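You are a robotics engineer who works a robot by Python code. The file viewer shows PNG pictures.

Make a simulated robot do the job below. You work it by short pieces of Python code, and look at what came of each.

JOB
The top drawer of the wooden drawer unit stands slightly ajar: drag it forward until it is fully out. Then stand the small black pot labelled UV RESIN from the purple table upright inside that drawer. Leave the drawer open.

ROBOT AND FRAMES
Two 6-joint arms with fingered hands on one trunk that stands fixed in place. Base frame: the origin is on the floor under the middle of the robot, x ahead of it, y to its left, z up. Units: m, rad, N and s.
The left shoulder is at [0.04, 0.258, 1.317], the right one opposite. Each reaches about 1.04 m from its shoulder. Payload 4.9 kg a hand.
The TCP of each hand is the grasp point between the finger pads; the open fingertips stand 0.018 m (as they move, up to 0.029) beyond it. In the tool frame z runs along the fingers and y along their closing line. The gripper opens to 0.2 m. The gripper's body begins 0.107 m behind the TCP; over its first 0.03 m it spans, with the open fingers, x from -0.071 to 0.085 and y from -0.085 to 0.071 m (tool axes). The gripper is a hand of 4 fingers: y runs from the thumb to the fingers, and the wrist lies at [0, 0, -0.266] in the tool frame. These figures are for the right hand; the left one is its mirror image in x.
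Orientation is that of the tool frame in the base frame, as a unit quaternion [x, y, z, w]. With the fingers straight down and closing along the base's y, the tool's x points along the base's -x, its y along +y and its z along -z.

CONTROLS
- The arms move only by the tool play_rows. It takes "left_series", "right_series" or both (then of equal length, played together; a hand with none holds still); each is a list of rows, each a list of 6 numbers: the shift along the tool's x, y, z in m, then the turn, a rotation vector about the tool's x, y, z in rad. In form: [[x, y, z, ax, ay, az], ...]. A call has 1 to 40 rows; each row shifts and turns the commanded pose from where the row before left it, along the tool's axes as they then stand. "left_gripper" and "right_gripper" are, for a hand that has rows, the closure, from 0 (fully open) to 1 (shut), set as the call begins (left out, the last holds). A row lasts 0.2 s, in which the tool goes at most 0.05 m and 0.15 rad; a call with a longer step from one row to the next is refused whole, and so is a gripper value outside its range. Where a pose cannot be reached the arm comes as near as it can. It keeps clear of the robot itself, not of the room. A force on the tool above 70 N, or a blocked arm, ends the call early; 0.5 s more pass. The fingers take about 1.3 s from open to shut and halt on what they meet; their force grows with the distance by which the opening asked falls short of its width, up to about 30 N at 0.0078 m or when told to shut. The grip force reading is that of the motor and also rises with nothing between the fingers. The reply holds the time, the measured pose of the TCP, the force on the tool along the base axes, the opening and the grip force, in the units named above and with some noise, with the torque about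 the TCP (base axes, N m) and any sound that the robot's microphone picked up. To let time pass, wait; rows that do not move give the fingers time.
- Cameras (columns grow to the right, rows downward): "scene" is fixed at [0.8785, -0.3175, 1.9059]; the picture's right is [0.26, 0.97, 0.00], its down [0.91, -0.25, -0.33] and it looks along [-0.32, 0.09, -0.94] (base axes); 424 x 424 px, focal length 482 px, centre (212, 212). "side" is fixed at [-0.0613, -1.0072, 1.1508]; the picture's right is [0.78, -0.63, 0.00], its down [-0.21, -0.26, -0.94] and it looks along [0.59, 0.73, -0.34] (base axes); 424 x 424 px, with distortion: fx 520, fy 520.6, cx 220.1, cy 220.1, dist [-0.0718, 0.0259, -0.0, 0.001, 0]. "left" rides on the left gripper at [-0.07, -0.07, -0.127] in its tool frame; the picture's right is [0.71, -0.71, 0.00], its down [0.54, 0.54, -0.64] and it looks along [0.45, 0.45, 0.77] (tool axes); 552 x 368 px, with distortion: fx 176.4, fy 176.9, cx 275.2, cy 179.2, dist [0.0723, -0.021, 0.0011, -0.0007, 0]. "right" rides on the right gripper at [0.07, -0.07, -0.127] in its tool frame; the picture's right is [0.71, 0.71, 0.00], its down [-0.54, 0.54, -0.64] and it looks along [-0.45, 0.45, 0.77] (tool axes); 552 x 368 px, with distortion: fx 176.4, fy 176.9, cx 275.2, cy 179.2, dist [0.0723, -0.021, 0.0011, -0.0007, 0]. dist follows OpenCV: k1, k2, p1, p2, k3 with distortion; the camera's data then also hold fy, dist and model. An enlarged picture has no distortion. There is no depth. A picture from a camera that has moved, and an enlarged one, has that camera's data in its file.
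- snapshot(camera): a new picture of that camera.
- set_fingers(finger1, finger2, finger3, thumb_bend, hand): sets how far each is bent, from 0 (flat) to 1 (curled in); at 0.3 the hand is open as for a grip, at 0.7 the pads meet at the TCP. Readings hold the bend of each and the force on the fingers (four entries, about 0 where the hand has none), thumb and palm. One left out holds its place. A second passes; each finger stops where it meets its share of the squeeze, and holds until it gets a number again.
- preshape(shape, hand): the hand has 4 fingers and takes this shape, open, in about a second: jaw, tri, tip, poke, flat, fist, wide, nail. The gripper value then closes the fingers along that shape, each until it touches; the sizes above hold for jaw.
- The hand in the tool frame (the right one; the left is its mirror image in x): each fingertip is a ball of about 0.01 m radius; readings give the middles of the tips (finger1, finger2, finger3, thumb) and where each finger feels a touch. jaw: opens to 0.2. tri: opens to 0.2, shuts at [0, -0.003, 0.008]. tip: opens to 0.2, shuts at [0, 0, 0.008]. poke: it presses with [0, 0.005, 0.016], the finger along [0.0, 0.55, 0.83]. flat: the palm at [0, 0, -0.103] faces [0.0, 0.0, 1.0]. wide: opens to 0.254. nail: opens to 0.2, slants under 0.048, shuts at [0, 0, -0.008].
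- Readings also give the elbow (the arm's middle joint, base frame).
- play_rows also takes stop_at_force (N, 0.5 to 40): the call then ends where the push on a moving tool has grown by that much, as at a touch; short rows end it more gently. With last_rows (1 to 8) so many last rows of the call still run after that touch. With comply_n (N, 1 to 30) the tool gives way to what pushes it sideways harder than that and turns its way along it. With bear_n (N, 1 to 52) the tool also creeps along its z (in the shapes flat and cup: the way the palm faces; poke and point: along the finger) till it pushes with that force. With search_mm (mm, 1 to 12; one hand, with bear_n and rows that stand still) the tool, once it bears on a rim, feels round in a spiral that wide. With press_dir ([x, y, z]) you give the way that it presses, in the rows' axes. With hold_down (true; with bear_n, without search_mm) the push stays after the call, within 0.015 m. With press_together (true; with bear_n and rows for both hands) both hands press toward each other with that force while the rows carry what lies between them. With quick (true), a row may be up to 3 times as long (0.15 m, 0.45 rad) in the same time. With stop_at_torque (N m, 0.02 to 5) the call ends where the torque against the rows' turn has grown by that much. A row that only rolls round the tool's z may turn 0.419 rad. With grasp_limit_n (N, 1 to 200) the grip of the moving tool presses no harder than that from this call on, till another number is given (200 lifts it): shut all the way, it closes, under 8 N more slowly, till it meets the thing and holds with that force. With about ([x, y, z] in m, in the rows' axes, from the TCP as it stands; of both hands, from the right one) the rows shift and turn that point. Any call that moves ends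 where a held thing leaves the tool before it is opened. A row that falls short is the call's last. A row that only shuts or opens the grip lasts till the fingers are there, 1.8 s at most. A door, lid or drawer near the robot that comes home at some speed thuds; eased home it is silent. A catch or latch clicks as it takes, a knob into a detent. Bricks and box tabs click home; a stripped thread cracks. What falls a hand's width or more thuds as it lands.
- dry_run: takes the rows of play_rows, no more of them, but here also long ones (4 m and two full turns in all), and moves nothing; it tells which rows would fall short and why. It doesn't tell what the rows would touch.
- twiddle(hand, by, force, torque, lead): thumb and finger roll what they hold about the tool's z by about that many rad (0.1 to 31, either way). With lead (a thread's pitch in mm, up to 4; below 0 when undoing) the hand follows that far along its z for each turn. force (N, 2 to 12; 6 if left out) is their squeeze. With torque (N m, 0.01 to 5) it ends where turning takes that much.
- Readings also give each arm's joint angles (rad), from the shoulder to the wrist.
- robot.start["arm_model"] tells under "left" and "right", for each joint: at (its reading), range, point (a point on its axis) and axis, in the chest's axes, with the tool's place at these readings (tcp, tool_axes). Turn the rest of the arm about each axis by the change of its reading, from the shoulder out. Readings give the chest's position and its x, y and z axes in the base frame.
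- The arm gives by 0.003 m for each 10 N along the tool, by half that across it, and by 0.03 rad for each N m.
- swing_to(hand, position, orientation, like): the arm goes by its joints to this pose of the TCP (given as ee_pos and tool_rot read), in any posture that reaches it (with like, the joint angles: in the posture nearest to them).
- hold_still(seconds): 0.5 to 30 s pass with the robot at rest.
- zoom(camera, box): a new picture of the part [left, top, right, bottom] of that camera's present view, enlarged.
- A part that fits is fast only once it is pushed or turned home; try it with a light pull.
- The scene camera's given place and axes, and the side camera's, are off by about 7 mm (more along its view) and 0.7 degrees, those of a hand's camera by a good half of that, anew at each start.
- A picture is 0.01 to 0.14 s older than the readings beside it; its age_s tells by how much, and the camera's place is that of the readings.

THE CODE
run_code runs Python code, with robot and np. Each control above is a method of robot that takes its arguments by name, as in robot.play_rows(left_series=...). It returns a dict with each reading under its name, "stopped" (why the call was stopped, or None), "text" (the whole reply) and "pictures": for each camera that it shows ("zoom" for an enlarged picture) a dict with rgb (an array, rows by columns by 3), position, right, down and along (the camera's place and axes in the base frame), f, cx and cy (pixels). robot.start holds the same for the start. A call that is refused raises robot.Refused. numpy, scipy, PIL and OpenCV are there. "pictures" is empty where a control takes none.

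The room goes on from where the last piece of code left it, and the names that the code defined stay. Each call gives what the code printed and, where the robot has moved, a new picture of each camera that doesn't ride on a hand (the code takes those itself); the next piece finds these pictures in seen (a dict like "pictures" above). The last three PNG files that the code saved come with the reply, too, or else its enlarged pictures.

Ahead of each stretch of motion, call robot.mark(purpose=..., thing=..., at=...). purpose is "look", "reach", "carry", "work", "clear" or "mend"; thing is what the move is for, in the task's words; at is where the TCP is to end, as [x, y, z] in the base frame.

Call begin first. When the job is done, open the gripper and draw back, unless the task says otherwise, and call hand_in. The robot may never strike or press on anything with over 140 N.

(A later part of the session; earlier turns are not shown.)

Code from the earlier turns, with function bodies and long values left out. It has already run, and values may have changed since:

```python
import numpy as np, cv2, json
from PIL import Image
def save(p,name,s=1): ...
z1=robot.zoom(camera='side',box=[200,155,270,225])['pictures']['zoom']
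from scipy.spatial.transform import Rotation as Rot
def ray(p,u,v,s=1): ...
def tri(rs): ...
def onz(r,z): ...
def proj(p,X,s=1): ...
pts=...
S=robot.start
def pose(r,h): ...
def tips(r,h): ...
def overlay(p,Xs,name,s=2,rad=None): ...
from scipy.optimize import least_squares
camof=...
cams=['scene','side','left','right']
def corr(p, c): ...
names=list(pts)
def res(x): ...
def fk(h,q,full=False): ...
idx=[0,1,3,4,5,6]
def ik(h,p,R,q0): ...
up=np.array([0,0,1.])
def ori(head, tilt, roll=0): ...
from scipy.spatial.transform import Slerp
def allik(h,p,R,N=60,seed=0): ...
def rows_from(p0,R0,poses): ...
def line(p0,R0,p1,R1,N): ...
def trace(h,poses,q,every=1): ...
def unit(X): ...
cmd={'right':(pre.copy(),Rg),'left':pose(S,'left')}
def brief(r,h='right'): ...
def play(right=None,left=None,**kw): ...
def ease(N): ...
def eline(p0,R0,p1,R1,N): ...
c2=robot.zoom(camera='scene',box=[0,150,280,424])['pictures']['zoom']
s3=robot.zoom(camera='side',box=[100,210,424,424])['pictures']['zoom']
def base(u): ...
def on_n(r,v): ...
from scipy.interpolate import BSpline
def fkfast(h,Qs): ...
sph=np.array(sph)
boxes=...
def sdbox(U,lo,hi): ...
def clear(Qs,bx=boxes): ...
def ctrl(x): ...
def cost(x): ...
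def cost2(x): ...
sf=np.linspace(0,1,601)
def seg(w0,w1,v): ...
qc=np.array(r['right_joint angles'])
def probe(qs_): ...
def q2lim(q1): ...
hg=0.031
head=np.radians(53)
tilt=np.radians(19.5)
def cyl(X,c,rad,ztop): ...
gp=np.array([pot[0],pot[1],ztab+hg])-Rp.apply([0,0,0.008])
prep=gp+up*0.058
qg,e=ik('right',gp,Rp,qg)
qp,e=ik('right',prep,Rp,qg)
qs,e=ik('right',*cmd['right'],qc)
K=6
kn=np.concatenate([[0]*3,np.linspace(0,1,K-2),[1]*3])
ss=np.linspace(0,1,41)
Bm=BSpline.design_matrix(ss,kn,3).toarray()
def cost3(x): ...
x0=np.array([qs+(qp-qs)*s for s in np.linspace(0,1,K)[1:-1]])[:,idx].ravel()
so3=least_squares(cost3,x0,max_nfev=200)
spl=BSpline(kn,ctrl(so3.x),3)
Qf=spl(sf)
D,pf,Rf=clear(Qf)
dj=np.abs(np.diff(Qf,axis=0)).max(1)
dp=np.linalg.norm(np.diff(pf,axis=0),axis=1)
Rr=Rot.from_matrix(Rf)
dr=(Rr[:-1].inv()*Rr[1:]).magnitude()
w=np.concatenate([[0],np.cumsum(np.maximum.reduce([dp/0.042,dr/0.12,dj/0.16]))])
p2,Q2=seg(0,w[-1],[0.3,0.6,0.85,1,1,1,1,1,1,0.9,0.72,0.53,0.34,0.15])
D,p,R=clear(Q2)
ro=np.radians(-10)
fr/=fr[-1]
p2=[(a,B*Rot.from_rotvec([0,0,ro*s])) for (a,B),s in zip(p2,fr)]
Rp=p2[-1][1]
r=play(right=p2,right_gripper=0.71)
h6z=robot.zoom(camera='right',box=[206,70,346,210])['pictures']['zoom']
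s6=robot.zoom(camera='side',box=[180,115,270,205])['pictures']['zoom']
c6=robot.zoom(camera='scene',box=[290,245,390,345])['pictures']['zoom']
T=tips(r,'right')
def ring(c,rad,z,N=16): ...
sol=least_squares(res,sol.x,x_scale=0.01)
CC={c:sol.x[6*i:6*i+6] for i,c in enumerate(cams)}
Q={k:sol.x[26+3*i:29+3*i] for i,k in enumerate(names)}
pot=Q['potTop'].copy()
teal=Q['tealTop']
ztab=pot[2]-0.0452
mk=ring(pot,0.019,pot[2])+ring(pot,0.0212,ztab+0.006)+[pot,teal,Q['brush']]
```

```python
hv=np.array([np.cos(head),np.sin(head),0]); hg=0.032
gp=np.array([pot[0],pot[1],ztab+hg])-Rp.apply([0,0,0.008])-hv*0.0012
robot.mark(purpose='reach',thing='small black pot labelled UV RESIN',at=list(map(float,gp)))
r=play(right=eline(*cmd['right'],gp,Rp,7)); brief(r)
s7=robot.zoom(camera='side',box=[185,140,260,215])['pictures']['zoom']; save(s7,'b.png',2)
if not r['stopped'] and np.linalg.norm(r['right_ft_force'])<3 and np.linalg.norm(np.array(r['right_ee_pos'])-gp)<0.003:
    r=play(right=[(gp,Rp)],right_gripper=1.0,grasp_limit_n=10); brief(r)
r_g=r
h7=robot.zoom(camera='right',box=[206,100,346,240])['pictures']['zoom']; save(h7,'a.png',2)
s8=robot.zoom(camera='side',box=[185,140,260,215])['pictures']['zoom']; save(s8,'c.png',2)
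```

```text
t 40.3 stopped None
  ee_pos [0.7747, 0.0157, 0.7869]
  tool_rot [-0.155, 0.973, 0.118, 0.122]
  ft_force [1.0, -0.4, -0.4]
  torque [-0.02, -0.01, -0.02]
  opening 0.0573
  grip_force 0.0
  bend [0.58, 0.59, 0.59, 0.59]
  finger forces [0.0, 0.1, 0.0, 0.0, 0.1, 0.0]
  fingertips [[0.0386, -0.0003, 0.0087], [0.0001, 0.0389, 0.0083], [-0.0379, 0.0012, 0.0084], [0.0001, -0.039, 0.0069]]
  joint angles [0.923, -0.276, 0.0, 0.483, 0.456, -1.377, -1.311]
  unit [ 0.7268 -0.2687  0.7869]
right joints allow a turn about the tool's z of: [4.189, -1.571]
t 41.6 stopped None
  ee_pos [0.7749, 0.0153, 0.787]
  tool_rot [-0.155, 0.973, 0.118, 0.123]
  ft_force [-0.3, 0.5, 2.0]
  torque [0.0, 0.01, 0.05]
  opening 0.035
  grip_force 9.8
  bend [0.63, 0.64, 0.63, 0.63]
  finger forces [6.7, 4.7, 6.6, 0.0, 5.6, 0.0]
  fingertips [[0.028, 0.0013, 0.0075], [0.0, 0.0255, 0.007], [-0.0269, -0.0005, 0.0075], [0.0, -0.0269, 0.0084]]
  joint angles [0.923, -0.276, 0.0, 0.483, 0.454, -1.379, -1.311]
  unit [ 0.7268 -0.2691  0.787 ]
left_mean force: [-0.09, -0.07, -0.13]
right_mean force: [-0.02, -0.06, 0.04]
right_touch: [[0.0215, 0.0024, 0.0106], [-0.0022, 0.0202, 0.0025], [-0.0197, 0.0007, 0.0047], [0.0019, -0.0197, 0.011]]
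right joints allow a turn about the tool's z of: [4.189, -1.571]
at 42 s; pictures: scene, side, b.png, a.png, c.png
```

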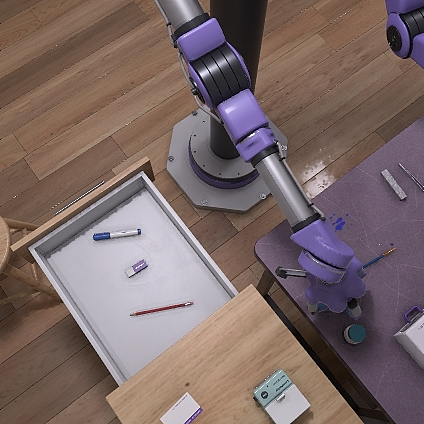

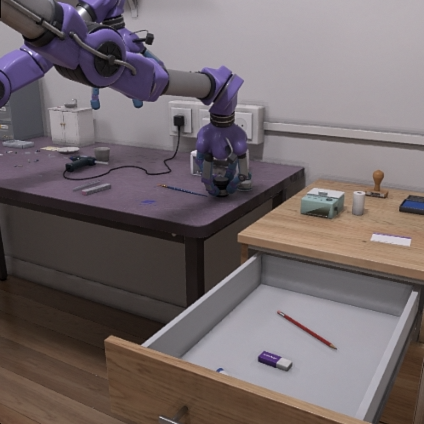

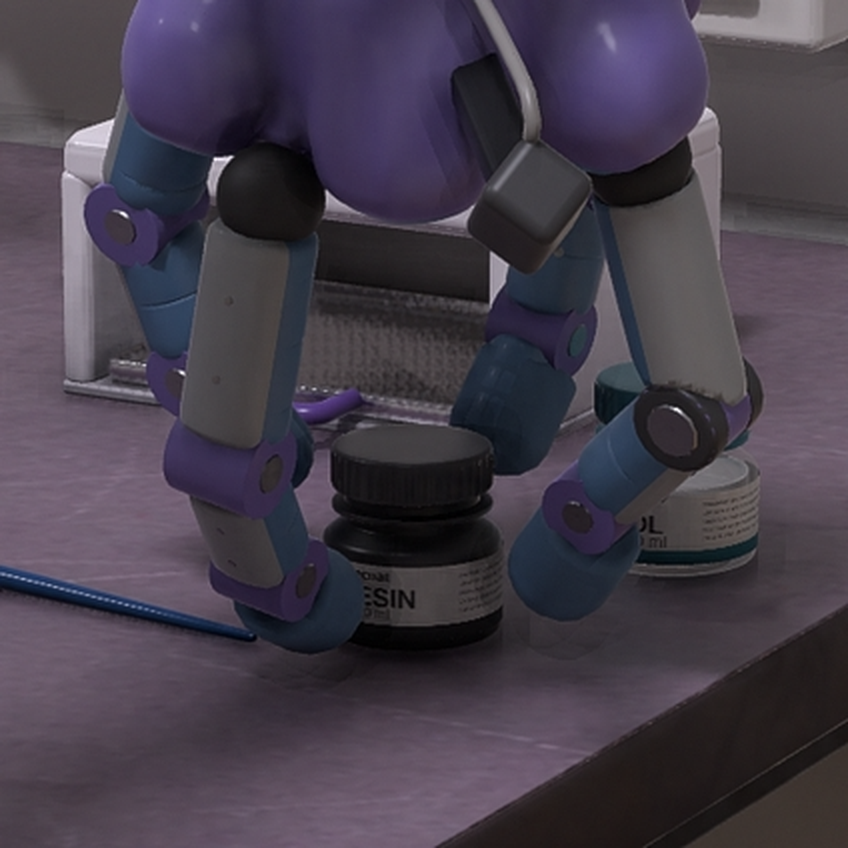

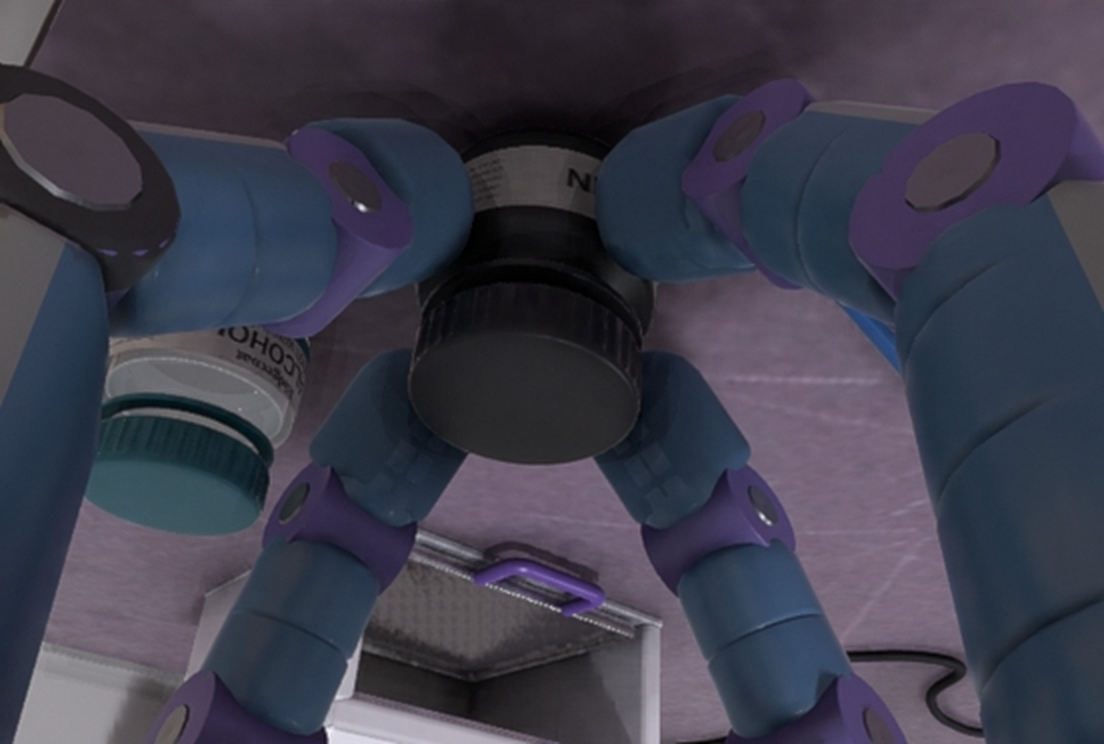

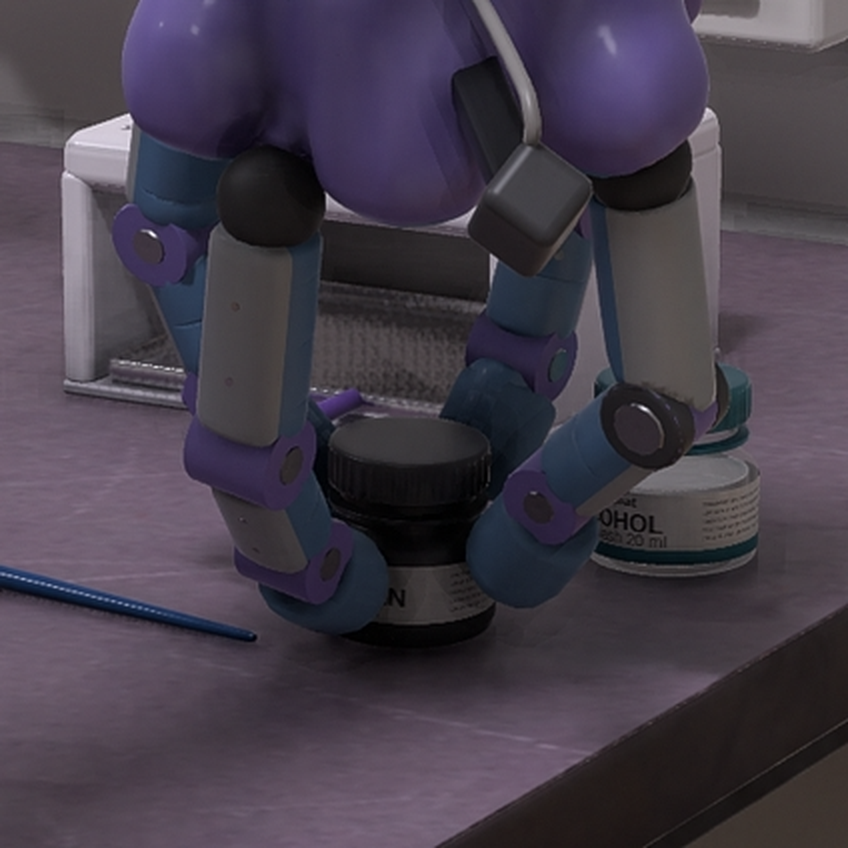

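```python
c9=robot.zoom(camera='scene',box=[70,200,230,360])['pictures']['zoom']; C9=corr(c9,CC['scene'])
C2=corr(c2,CC['scene']); S3=corr(s3,CC['side'])
for nm,a,b in[('penciltip',(394,519),(771,753)),('pencilend',(585,482),(578,631))]:
    X,e=tri([ray(C2,*a,2),ray(S3,*b,2.5)]); print(nm,unit(X),e)
print([unit(onz(ray(C2,*a,2),0.592)).round(3) for a in [(379,384),(392,404),(435,349),(448,369)]])
zfl=0.581
bx={'lwall':((0.12,-0.446,0.55),(0.62,-0.433,0.67)),'rwall':((0.12,-0.805,0.55),(0.62,-0.793,0.67)),'front':((0.107,-0.84,0.54),(0.14,-0.40,0.692)),'cab':boxes['cab'],'things':boxes['things'],'table':boxes['table'],'teal':((0.794,-0.315,0.74),(0.838,-0.272,0.793)),'eraser':((0.315,-0.637,0.57),(0.345,-0.572,0.594))}
dR=Rot.from_rotvec(np.cross(hv,up)*np.radians(-3.6)); Rq=dR*Rp; print('tilt',np.degrees(np.arccos(-Rq.apply([0,0,1])[2])))
off=gp-np.array([pot[0],pot[1],ztab])
spot=base((0.41,-0.56,zfl)); gq=spot+dR.apply(off)
for dz in (0,0.03,0.06,0.1,0.15,0.2):
    qq,e=ik('right',gq+up*dz,Rq,[0.05,0.3,0,1.25,1.0,-1.2,-1.5]); D,_,_=clear(qq[None],bx); print(dz,qq.round(2),round(e,4),dict(zip(bx,D[0].min(0).round(3).tolist())))
from scipy.interpolate import CubicSpline
ug=unit(gp); uq=unit(gq)
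ctl=np.array([ug,ug+[0,0,0.03],ug+[-0.012,-0.012,0.066],[0.6,-0.39,0.865],[uq[0]+0.03,uq[1]+0.03,0.83],[uq[0],uq[1],0.75],[uq[0],uq[1],uq[2]+0.035]])
bs=BSpline(np.concatenate([[0]*3,np.linspace(0,1,len(ctl)-2),[1]*3]),ctl,3)
U=bs(sf); Ls=np.concatenate([[0],np.cumsum(np.linalg.norm(np.diff(U,axis=0),axis=1))]); print('len',Ls[-1])
v=np.array([0.15,0.3,0.45,0.6,0.75,0.9]+[1]*11+[0.9,0.8,0.65,0.5,0.35,0.2,0.08]); Wv=np.cumsum(v)/v.sum()
slq=Slerp([0,1],Rot.concatenate([Rp,Rq]))
carry=[(base(bs(np.interp(x*Ls[-1],Ls,sf))),slq(float(np.clip((x-0.15)/0.6,0,1)))) for x in Wv]
qq=np.array(r['right_joint angles'])
for a,B in carry:
    qq,e=ik('right',a,B,qq); D,_,_=clear(qq[None],bx); pb=unit(a-off+up*0.021)
    print(unit(a).round(3),qq.round(2),'m',round(qq[1]-q2lim(qq[0]),3),'hand',D.min().round(3),list(bx)[D[0].min(0).argmin()],'pot',round(min(sdbox(pb,*b) for b in bx.values())-0.021,3))
print(robot.dry_run(right_series=rows_from(*cmd['right'],carry+[(gq-up*0.008,Rq)]))['text'])
overlay(C9,ring(spot,0.021,zfl),'a.png',2);
```

```text
penciltip [ 0.4237 -0.6935  0.5852] [0.0, 0.0]
pencilend [ 0.5015 -0.5367  0.5849] [0.0004, 0.0004]
[array([ 0.315, -0.635,  0.592]), array([ 0.337, -0.636,  0.592]), array([ 0.319, -0.575,  0.592]), array([ 0.342, -0.576,  0.592])]
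tilt 15.89999999999996
0 [ 0.25  0.3   0.    1.11  0.98 -1.49 -1.65] 0.0 {'lwall': 0.027, 'rwall': 0.13, 'front': 0.14, 'cab': 0.078, 'things': 0.249, 'table': 0.14, 'teal': 0.398, 'eraser': 0.013}
0.03 [ 0.23  0.32  0.    1.21  1.03 -1.58 -1.57] 0.0 {'lwall': 0.038, 'rwall': 0.131, 'front': 0.148, 'cab': 0.078, 'things': 0.248, 'table': 0.14, 'teal': 0.395, 'eraser': 0.035}
0.06 [ 0.22  0.34  0.    1.3   1.08 -1.67 -1.5 ] 0.0 {'lwall': 0.047, 'rwall': 0.137, 'front': 0.161, 'cab': 0.082, 'things': 0.248, 'table': 0.14, 'teal': 0.394, 'eraser': 0.062}
0.1 [ 0.21  0.37  0.    1.41  1.15 -1.78 -1.4 ] 0.0 {'lwall': 0.074, 'rwall': 0.152, 'front': 0.173, 'cab': 0.092, 'things': 0.248, 'table': 0.143, 'teal': 0.394, 'eraser': 0.099}
0.15 [ 0.21  0.41  0.    1.52  1.25 -1.91 -1.27] 0.0 {'lwall': 0.109, 'rwall': 0.181, 'front': 0.192, 'cab': 0.115, 'things': 0.25, 'table': 0.153, 'teal': 0.396, 'eraser': 0.148}
0.2 [ 0.24  0.46  0.    1.61  1.36 -2.04 -1.14] 0.0 {'lwall': 0.152, 'rwall': 0.211, 'front': 0.221, 'cab': 0.146, 'things': 0.26, 'table': 0.173, 'teal': 0.401, 'eraser': 0.198}
len 0.5921684703057737
[ 0.727 -0.271  0.792] [ 0.91 -0.28  0.    0.51  0.46 -1.41 -1.3 ] m 0.045 hand 0.011 teal pot 0.006
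[ 0.726 -0.271  0.802] [ 0.89 -0.28  0.    0.57  0.47 -1.45 -1.28] m 0.039 hand 0.014 teal pot 0.016
[ 0.724 -0.274  0.817] [ 0.87 -0.28  0.    0.66  0.49 -1.53 -1.25] m 0.031 hand 0.025 teal pot 0.031
[ 0.715 -0.282  0.833] [ 0.82 -0.28  0.    0.77  0.53 -1.63 -1.22] m 0.026 hand 0.043 teal pot 0.047
[ 0.7   -0.297  0.845] [ 0.77 -0.26  0.    0.91  0.58 -1.74 -1.19] m 0.03 hand 0.063 teal pot 0.059
[ 0.678 -0.317  0.853] [ 0.71 -0.24  0.    1.04  0.64 -1.84 -1.17] m 0.045 hand 0.074 table pot 0.067
[ 0.654 -0.339  0.857] [ 0.65 -0.2   0.    1.15  0.71 -1.93 -1.15] m 0.065 hand 0.078 table pot 0.071
[ 0.629 -0.362  0.859] [ 0.6  -0.16  0.    1.24  0.77 -2.   -1.13] m 0.093 hand 0.079 table pot 0.072
[ 0.604 -0.385  0.858] [ 0.56 -0.11  0.    1.32  0.85 -2.06 -1.11] m 0.128 hand 0.081 table pot 0.075
[ 0.579 -0.407  0.856] [ 0.51 -0.05  0.    1.39  0.92 -2.11 -1.09] m 0.17 hand 0.087 table pot 0.08
[ 0.555 -0.429  0.852] [ 0.47  0.01  0.    1.45  0.99 -2.14 -1.08] m 0.218 hand 0.095 table pot 0.089
[ 0.53  -0.451  0.847] [ 0.43  0.07  0.    1.49  1.06 -2.16 -1.08] m 0.271 hand 0.097 table pot 0.098
[ 0.505 -0.473  0.84 ] [ 0.39  0.14  0.    1.53  1.13 -2.16 -1.08] m 0.327 hand 0.102 table pot 0.102
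[ 0.481 -0.494  0.83 ] [ 0.35  0.21  0.    1.55  1.18 -2.13 -1.1 ] m 0.385 hand 0.109 table pot 0.108
[ 0.458 -0.515  0.816] [ 0.31  0.28  0.    1.56  1.21 -2.09 -1.13] m 0.439 hand 0.11 cab pot 0.115
[ 0.438 -0.533  0.796] [ 0.27  0.33  0.    1.54  1.22 -2.02 -1.19] m 0.482 hand 0.108 cab pot 0.116
[ 0.424 -0.547  0.77 ] [ 0.24  0.36  0.    1.51  1.21 -1.93 -1.26] m 0.505 hand 0.1 lwall pot 0.107
[ 0.416 -0.554  0.742] [ 0.22  0.37  0.    1.45  1.17 -1.84 -1.34] m 0.505 hand 0.082 lwall pot 0.098
[ 0.412 -0.558  0.715] [ 0.21  0.36  0.    1.39  1.13 -1.76 -1.41] m 0.496 hand 0.068 lwall pot 0.092
[ 0.41  -0.56   0.694] [ 0.21  0.35  0.    1.34  1.1  -1.7  -1.46] m 0.485 hand 0.054 lwall pot 0.086
[ 0.409 -0.56   0.677] [ 0.22  0.34  0.    1.29  1.07 -1.65 -1.51] m 0.476 hand 0.045 lwall pot 0.073
[ 0.409 -0.561  0.665] [ 0.22  0.33  0.    1.26  1.05 -1.62 -1.54] m 0.47 hand 0.041 lwall pot 0.065
[ 0.409 -0.561  0.658] [ 0.23  0.33  0.    1.24  1.04 -1.6  -1.55] m 0.466 hand 0.039 lwall pot 0.061
[ 0.409 -0.561  0.656] [ 0.23  0.33  0.    1.23  1.04 -1.59 -1.56] m 0.465 hand 0.039 lwall pot 0.06
every row is in reach
right fingertips at the last pose, as now bent (base frame): [[0.561, -0.378, 0.599], [0.579, -0.347, 0.61], [0.613, -0.364, 0.611], [0.596, -0.396, 0.601]]
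at 42 s; pictures: scene, side, a.png
```

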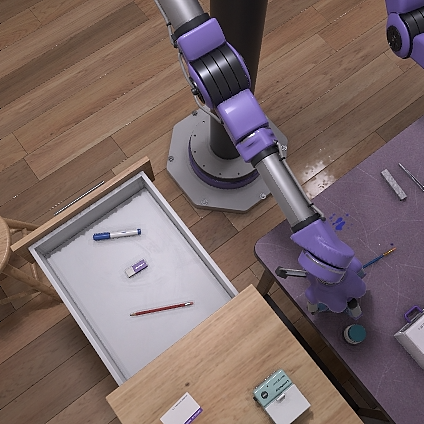

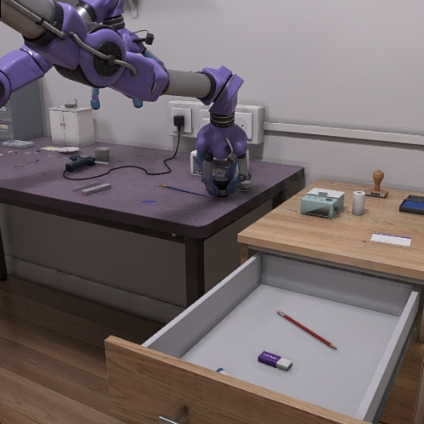

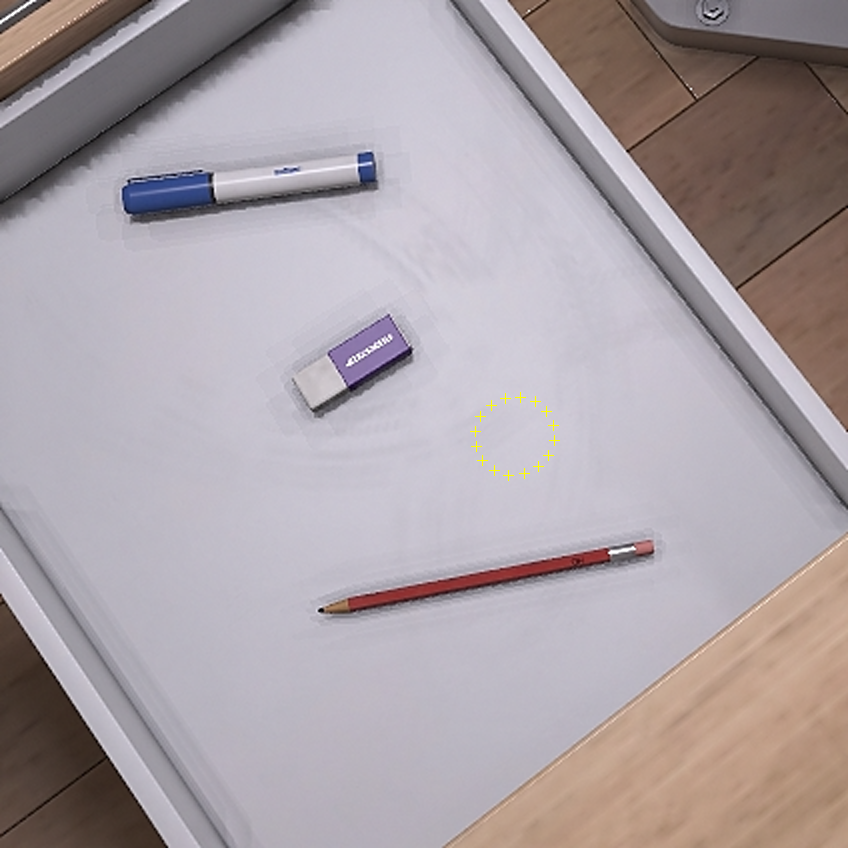

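```python
robot.mark(purpose='carry',thing='small black pot labelled UV RESIN',at=list(map(float,gq)))
r=play(right=carry); brief(r); r_c=r
h8=robot.zoom(camera='right',box=[206,100,346,240])['pictures']['zoom']; save(h8,'a.png',2)
u=proj(corr(S['pictures']['side'],CC['side']),gq+up*0.02); print(u)
s9=robot.zoom(camera='side',box=[int(u[0]-40),int(u[1]-40),int(u[0]+40),int(u[1]+40)])['pictures']['zoom']; save(s9,'b.png',2)
```

```text
t 46.8 stopped None
  ee_pos [0.5851, -0.3718, 0.656]
  tool_rot [-0.154, 0.978, 0.095, 0.1]
  ft_force [1.1, 0.0, 0.1]
  torque [-0.05, -0.03, 0.0]
  opening 0.035
  grip_force 10.2
  bend [0.65, 0.65, 0.65, 0.63]
  finger forces [7.3, 9.1, 9.3, 0.0, 5.7, 0.0]
  fingertips [[0.0231, -0.0007, 0.0058], [-0.0007, 0.0241, 0.0076], [-0.0249, 0.0005, 0.0075], [0.0009, -0.0237, 0.0071]]
  joint angles [0.225, 0.326, 0.0, 1.236, 1.035, -1.595, -1.557]
  unit [ 0.4086 -0.56    0.656 ]
right_touch: [[0.0179, 0.0003, 0.0068], [-0.0005, 0.0189, 0.0055], [-0.0196, -0.0002, 0.0044], [0.0008, -0.0182, 0.0081]]
right joints allow a turn about the tool's z of: [4.538, -1.396]
[271.4509 310.1999]
at 47 s; pictures: scene, side, a.png, b.png
```

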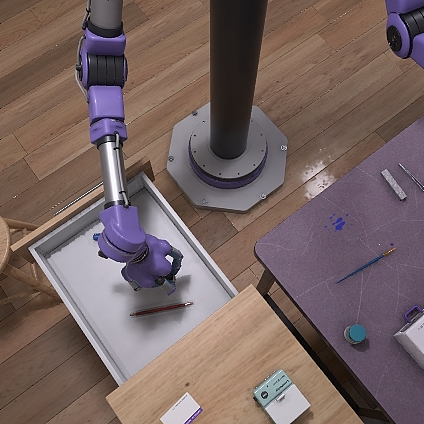

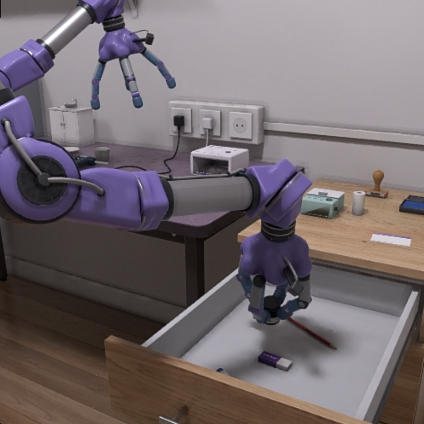

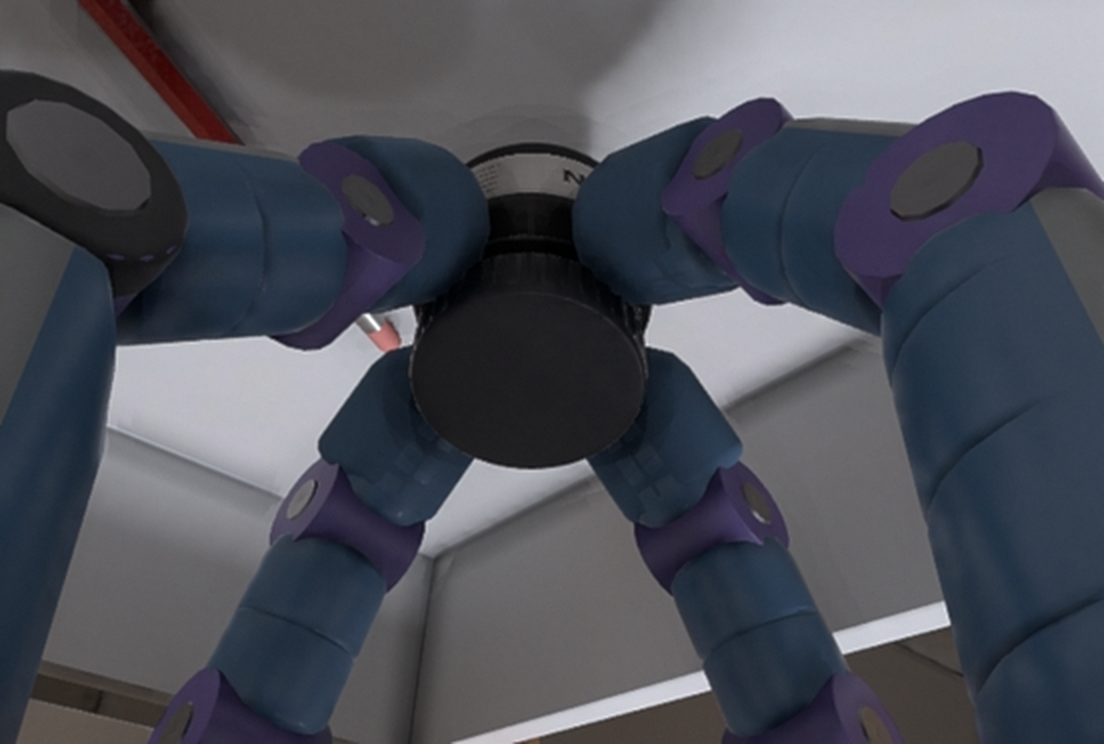

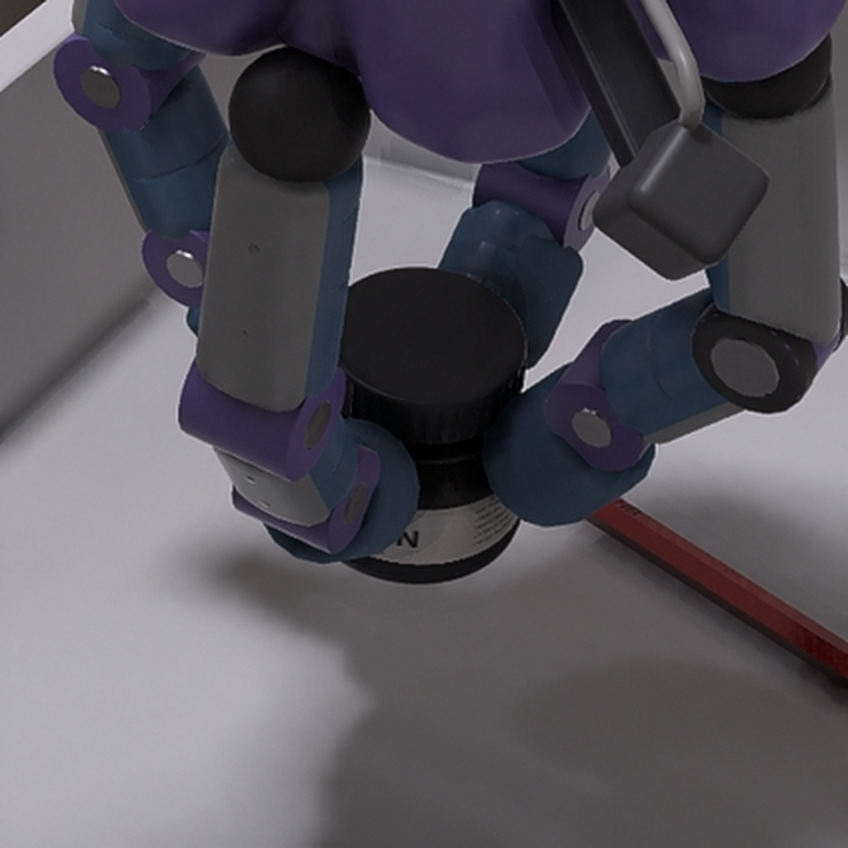

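```python
def enh(p,box,s=4,g=0.5):
    a=np.asarray(p['rgb']).astype(float)[box[1]:box[3],box[0]:box[2]]/255
    return cv2.resize((np.clip(a**g*1.2,0,1)*255).astype(np.uint8),None,fx=s,fy=s,interpolation=cv2.INTER_CUBIC)
H8=corr(h8,CC['right']); S9=corr(s9,CC['side'])
def circ(b,ax,h,rad,N=360):
    e1=np.cross(ax,[0,1,0]); e1/=np.linalg.norm(e1); e2=np.cross(ax,e1); a=np.arange(N)*2*np.pi/N
    return b+ax*h+rad*(np.outer(np.cos(a),e1)+np.outer(np.sin(a),e2))
def projm(p,X,s=2):
    q=X-p['position']; c=np.stack([q@p['right'],q@p['down'],q@p['along']],1)
    return (np.stack([p['f']*c[:,0]/c[:,2]+p['cx'],p['f']*c[:,1]/c[:,2]+p['cy']],1)+0.5)*s-0.5
def fitpot(obs,b0):
    def f(x):
        ax=np.array([x[3],x[4],1]); ax/=np.linalg.norm(ax); out=[]
        for p,h,rad,kind,val in obs:
            uv=projm(p,circ(x[:3],ax,h,rad if rad else x[5]))
            out.append({'l':uv[:,0].min(),'r':uv[:,0].max(),'t':uv[:,1].min(),'b':uv[:,1].max(),'tx':np.average(uv[:,0],weights=np.exp(-(uv[:,1]-uv[:,1].min())/5)),'bx':np.average(uv[:,0],weights=np.exp((uv[:,1]-uv[:,1].max())/5))}[kind]-val)
        return np.array(out)*[0.25 if o[3] in('tx','bx') else 1 for o in obs]
    s=least_squares(f,np.r_[b0,0,0,0.018],x_scale=0.01); ax=np.array([s.x[3],s.x[4],1]); ax/=np.linalg.norm(ax)
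    print('res',s.fun.round(1),'base',s.x[:3],'rcap',s.x[5],'tilt',np.degrees(np.arccos(ax[2])),'toward',np.degrees(np.arctan2(ax[1],ax[0])))
    return s.x[:3],ax
# check on the upright pot
H6=corr(h6z,CC['right']); Z1=corr(z1,CC['side'])
fitpot([(H6,0.0452,0,'l',453),(H6,0.0452,0,'r',648),(H6,0.0452,0,'t',222),(H6,0.0452,0,'b',367),(H6,0.006,0.0212,'t',73),(H6,0.021,0.0212,'t',121),(H6,0.006,0.0212,'tx',560),
(Z1,0.0452,0,'t',272),(Z1,0.0452,0,'b',315),(Z1,0.0452,0,'r',346),(Z1,0.006,0.0212,'b',490),(Z1,0.021,0.0212,'b',425),(Z1,0.006,0.0212,'bx',260)],np.array([pot[0],pot[1],ztab]))
pb,pax=fitpot([(H8,0.0452,0,'l',412),(H8,0.0452,0,'r',645),(H8,0.0452,0,'t',292),(H8,0.0452,0,'b',468),(H8,0.006,0.0212,'t',153),(H8,0.021,0.0212,'t',194),(H8,0.006,0.0212,'tx',533),
(S9,0.0452,0,'t',268),(S9,0.0452,0,'b',404),(S9,0.0452,0,'r',526),(S9,0.006,0.0212,'b',565),(S9,0.021,0.0212,'b',509),(S9,0.006,0.0212,'bx',428)],spot+up*0.035)
pc,Rc=pose(r,'right'); print('axis in tool',Rc.inv().apply(pax),'base in tool',Rc.inv().apply(pb-pc))
def drawpot(p,b,ax,name):
    im=enh(p,(0,0,1000,1000),2)
    for h,rad in((0.0452,0.0182),(0.006,0.0212),(0.021,0.0212)):
        for u_ in projm(p,circ(b,ax,h,rad,48)): cv2.circle(im,(int(round(u_[0])),int(round(u_[1]))),1,(255,255,0),-1)
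    Image.fromarray(im).save(name)
drawpot(H8,pb,pax,'a.png'); drawpot(S9,pb,pax,'b.png')
```

```text
res [ 0.2 -0.4  0.3  1.9 -1.3 -0.1  0.  -0.6 -1.7 -0.2  2.6  0.6  0.2] base [0.7775 0.017  0.7473] rcap 0.018533890416421093 tilt 0.883942683687321 toward 37.211137050626085
res [-1.9 -0.5 -3.1 -3.8 -0.6  1.9 -1.1 -4.4 -2.2 -3.3  2.7 -1.6 -2.7] base [ 0.5937 -0.3605  0.6134] rcap 0.019516023099445518 tilt 12.200622400074652 toward -133.6931797460004
axis in tool [-0.0407  0.0556 -0.9976] base in tool [-0.0017  0.0012  0.0449]
at 47 s; pictures: a.png, b.png
```

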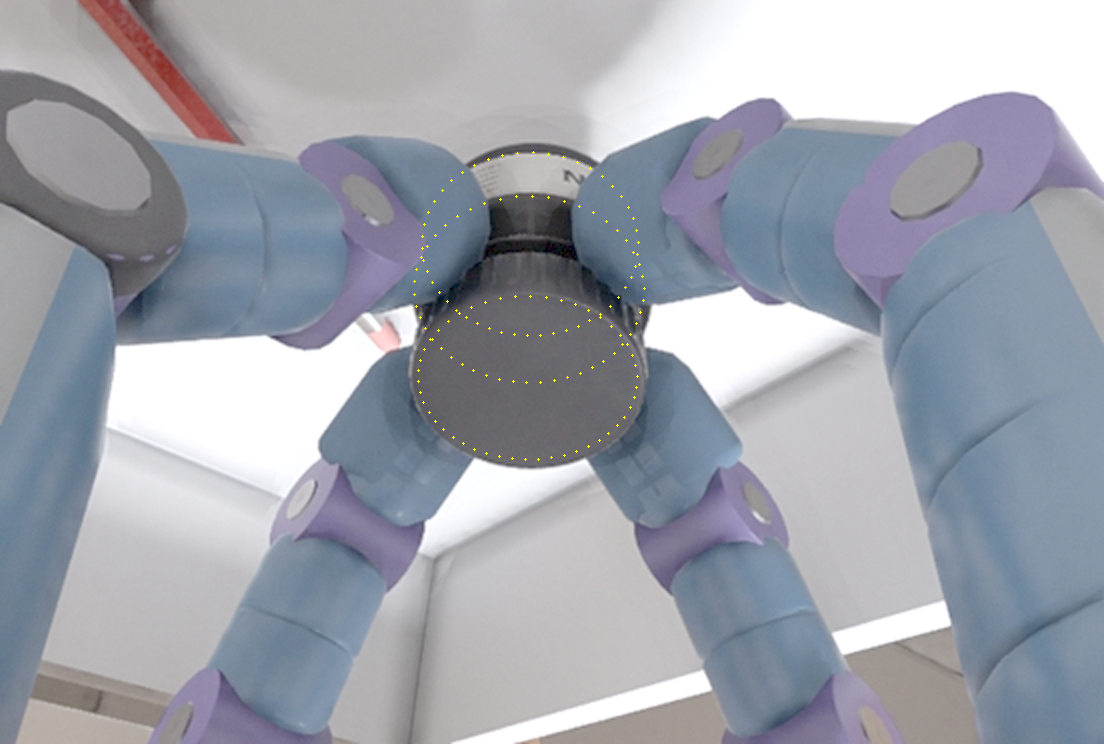

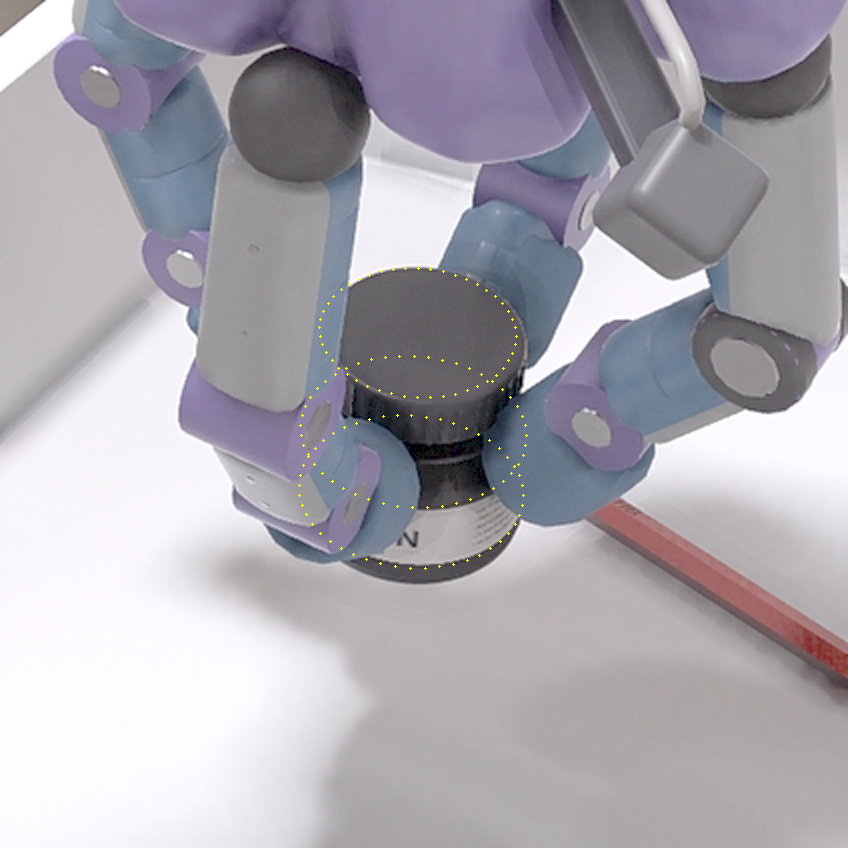

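```python
axr=np.cross(pax,up); axr/=np.linalg.norm(axr); ang=np.radians(12.7)
pc,Rc=cmd['right']; bt=Rc.inv().apply(pb-pc); Rf_=Rot.from_rotvec(axr*ang)*Rc
b1=base((0.411,-0.562,zfl+0.007))
ps=[]
for s in ease(7):
    Rs=Rot.from_rotvec(axr*ang*min(1,s*1.1))*Rc; ps.append((pb+(b1-pb)*s-Rs.apply(bt),Rs))
qq=np.array(r['right_joint angles'])
dn=[(ps[-1][0]-up*0.002*k,Rf_) for k in range(1,11)]
for a,B in ps+dn[4:5]:
    qq,e=ik('right',a,B,qq); D,_,_=clear(qq[None],bx); print(unit(a).round(3),qq.round(2),D.min().round(3),list(bx)[D[0].min(0).argmin()])
d=robot.dry_run(right_series=rows_from(*cmd['right'],ps+dn)); print(d['text'])
if 'fall short' not in d['text']:
    robot.mark(purpose='carry',thing='small black pot labelled UV RESIN',at=list(map(float,dn[3][0])))
    r=play(right=ps); brief(r)
    if not r['stopped']:
        r=play(right=dn,stop_at_force=3); brief(r)
    h9=robot.zoom(camera='right',box=[206,100,346,240])['pictures']['zoom']
    u=proj(corr(S['pictures']['side'],CC['side']),b1+up*0.02)
    sbox=[int(u[0]-40),int(u[1]-40),int(u[0]+40),int(u[1]+40)]
    s10=robot.zoom(camera='side',box=sbox)['pictures']['zoom']
    pc,Rc=pose(r,'right'); bb=pc+Rc.apply(bt); print(unit(bb))
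    drawpot(corr(h9,CC['right']),bb,up,'a.png'); drawpot(corr(s10,CC['side']),bb,up,'b.png')
```

```text
[ 0.409 -0.561  0.655] [ 0.23  0.32  0.    1.22  1.02 -1.6  -1.55] 0.039 eraser
[ 0.409 -0.562  0.652] [ 0.25  0.31  0.    1.2   0.99 -1.62 -1.54] 0.037 eraser
[ 0.409 -0.563  0.647] [ 0.28  0.28  0.    1.17  0.94 -1.65 -1.52] 0.033 eraser
[ 0.409 -0.564  0.642] [ 0.31  0.26  0.    1.13  0.88 -1.68 -1.5 ] 0.03 eraser
[ 0.409 -0.565  0.637] [ 0.34  0.24  0.    1.09  0.83 -1.7  -1.49] 0.027 eraser
[ 0.408 -0.566  0.634] [ 0.35  0.23  0.    1.06  0.8  -1.7  -1.48] 0.024 eraser
[ 0.408 -0.566  0.632] [ 0.35  0.23  0.    1.06  0.8  -1.7  -1.49] 0.023 eraser
[ 0.408 -0.566  0.622] [ 0.36  0.22  0.    1.02  0.78 -1.66 -1.51] 0.016 eraser
every row is in reach
right fingertips at the last pose, as now bent (base frame): [[0.565, -0.385, 0.606], [0.58, -0.354, 0.607], [0.61, -0.37, 0.606], [0.594, -0.401, 0.604]]
t 48.7 stopped None
  ee_pos [0.5864, -0.3771, 0.6311]
  tool_rot [-0.155, 0.987, 0.029, 0.012]
  ft_force [0.7, -0.6, -0.4]
  torque [-0.01, 0.04, -0.01]
  opening 0.0349
  grip_force 10.2
  bend [0.65, 0.65, 0.65, 0.63]
  finger forces [6.4, 9.4, 9.1, 0.0, 5.2, 0.0]
  fingertips [[0.0242, 0.0002, 0.0069], [-0.0007, 0.0241, 0.0076], [-0.0249, 0.0005, 0.0075], [0.0009, -0.0237, 0.0071]]
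  joint angles [0.353, 0.23, 0.0, 1.058, 0.796, -1.695, -1.489]
  unit [ 0.4079 -0.5654  0.6311]
right_touch: [[0.0181, 0.0001, 0.0065], [-0.0007, 0.0185, 0.0052], [-0.0193, 0.0003, 0.0049], [0.001, -0.0185, 0.0072]]
right joints allow a turn about the tool's z of: [4.363, -1.396]
t 50.9 stopped stopped in row 8 (right hand): the force on the tool changed by as much as was asked; the commanded pose now lies on the row's line, as far along as the tool got
  ee_pos [0.5872, -0.3791, 0.6203]
  tool_rot [-0.154, 0.988, 0.028, 0.013]
  ft_force [0.7, -0.6, 0.9]
  torque [-0.03, 0.03, 0.0]
  opening 0.0353
  grip_force 10.4
  bend [0.65, 0.64, 0.65, 0.63]
  finger forces [7.1, 10.2, 9.0, 0.0, 5.6, 0.0]
  fingertips [[0.0241, 0.0013, 0.007], [-0.0007, 0.0241, 0.0076], [-0.0244, 0.0011, 0.0054], [-0.0004, -0.0232, 0.0063]]
  joint angles [0.365, 0.225, 0.0, 1.014, 0.775, -1.656, -1.513]
  unit [ 0.4079 -0.5676  0.6203]
right_touch: [[0.0181, 0.0012, 0.008], [-0.002, 0.0196, 0.0069], [-0.0192, 0.001, 0.005], [0.0006, -0.0178, 0.0073]]
right joints allow a turn about the tool's z of: [4.363, -1.396]
stopped in row 8 (right hand): the force on the tool changed by as much as was asked; the commanded pose now lies on the row's line, as far along as the tool got
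[ 0.4112 -0.5637  0.5759]
at 51 s; pictures: scene, side, a.png, b.png
```

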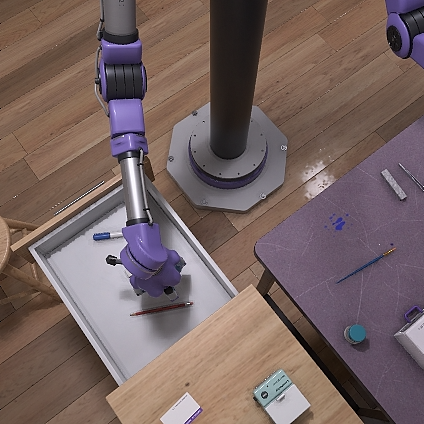

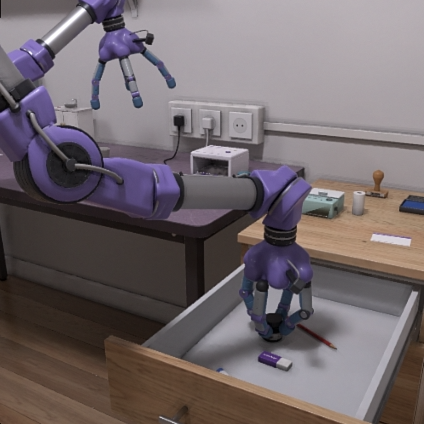

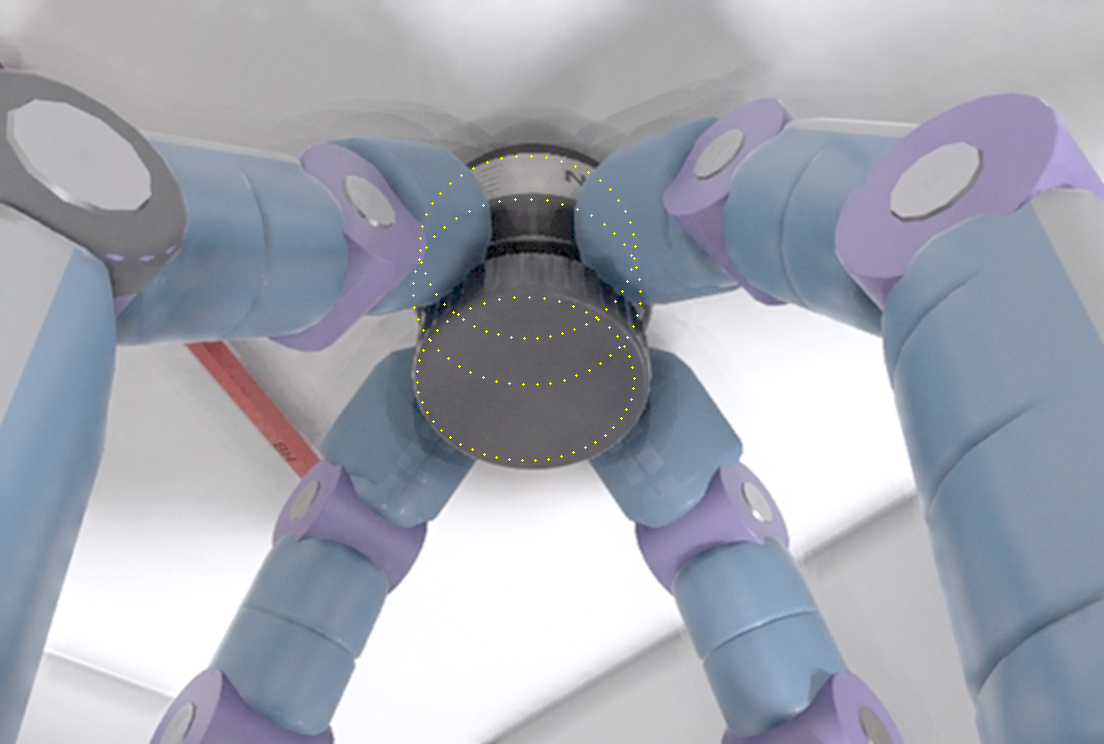

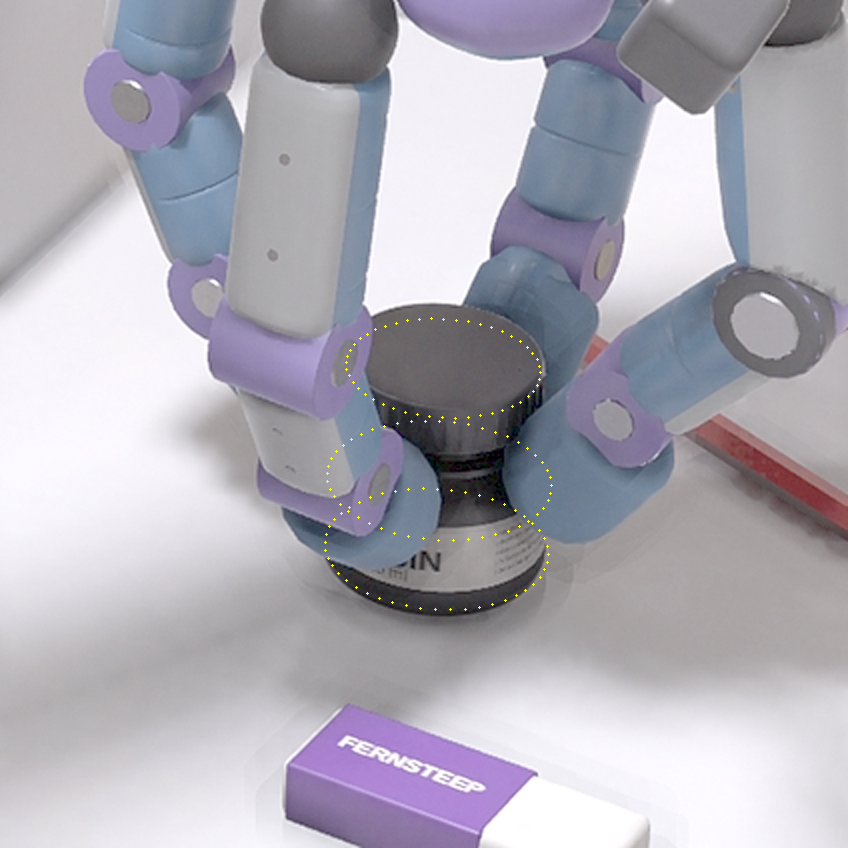

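```python
pc,Rc=cmd['right']
pend=base((0.33,-0.62,0.87))
robot.mark(purpose='clear',thing='small black pot labelled UV RESIN',at=list(map(float,pend)))
r=play(right=[(pc,Rc)],right_gripper=0.7); brief(r)
s11=robot.zoom(camera='side',box=sbox)['pictures']['zoom']; save(s11,'b.png',2)
h10=robot.zoom(camera='right',box=[206,100,346,240])['pictures']['zoom']; save(h10,'a.png',2)
```

```text
t 52.0 stopped None
  ee_pos [0.587, -0.3792, 0.6199]
  tool_rot [-0.154, 0.988, 0.028, 0.013]
  ft_force [0.5, 1.0, -0.4]
  torque [0.02, -0.02, 0.0]
  opening 0.0605
  grip_force 0.2
  bend [0.58, 0.58, 0.58, 0.58]
  finger forces [0.0, 0.1, 0.1, 0.1, 0.0, 0.0]
  fingertips [[0.039, 0.0001, 0.0082], [0.0004, 0.0401, 0.0077], [-0.0398, 0.0006, 0.0084], [-0.0003, -0.0392, 0.008]]
  joint angles [0.365, 0.225, 0.0, 1.012, 0.775, -1.655, -1.515]
  unit [ 0.4077 -0.5676  0.6199]
left_mean force: [-0.2, 0.03, -0.02]
right_mean force: [-0.1, 0.04, 0.39]
right joints allow a turn about the tool's z of: [4.363, -1.396]
at 52 s; pictures: scene, side, b.png, a.png
```

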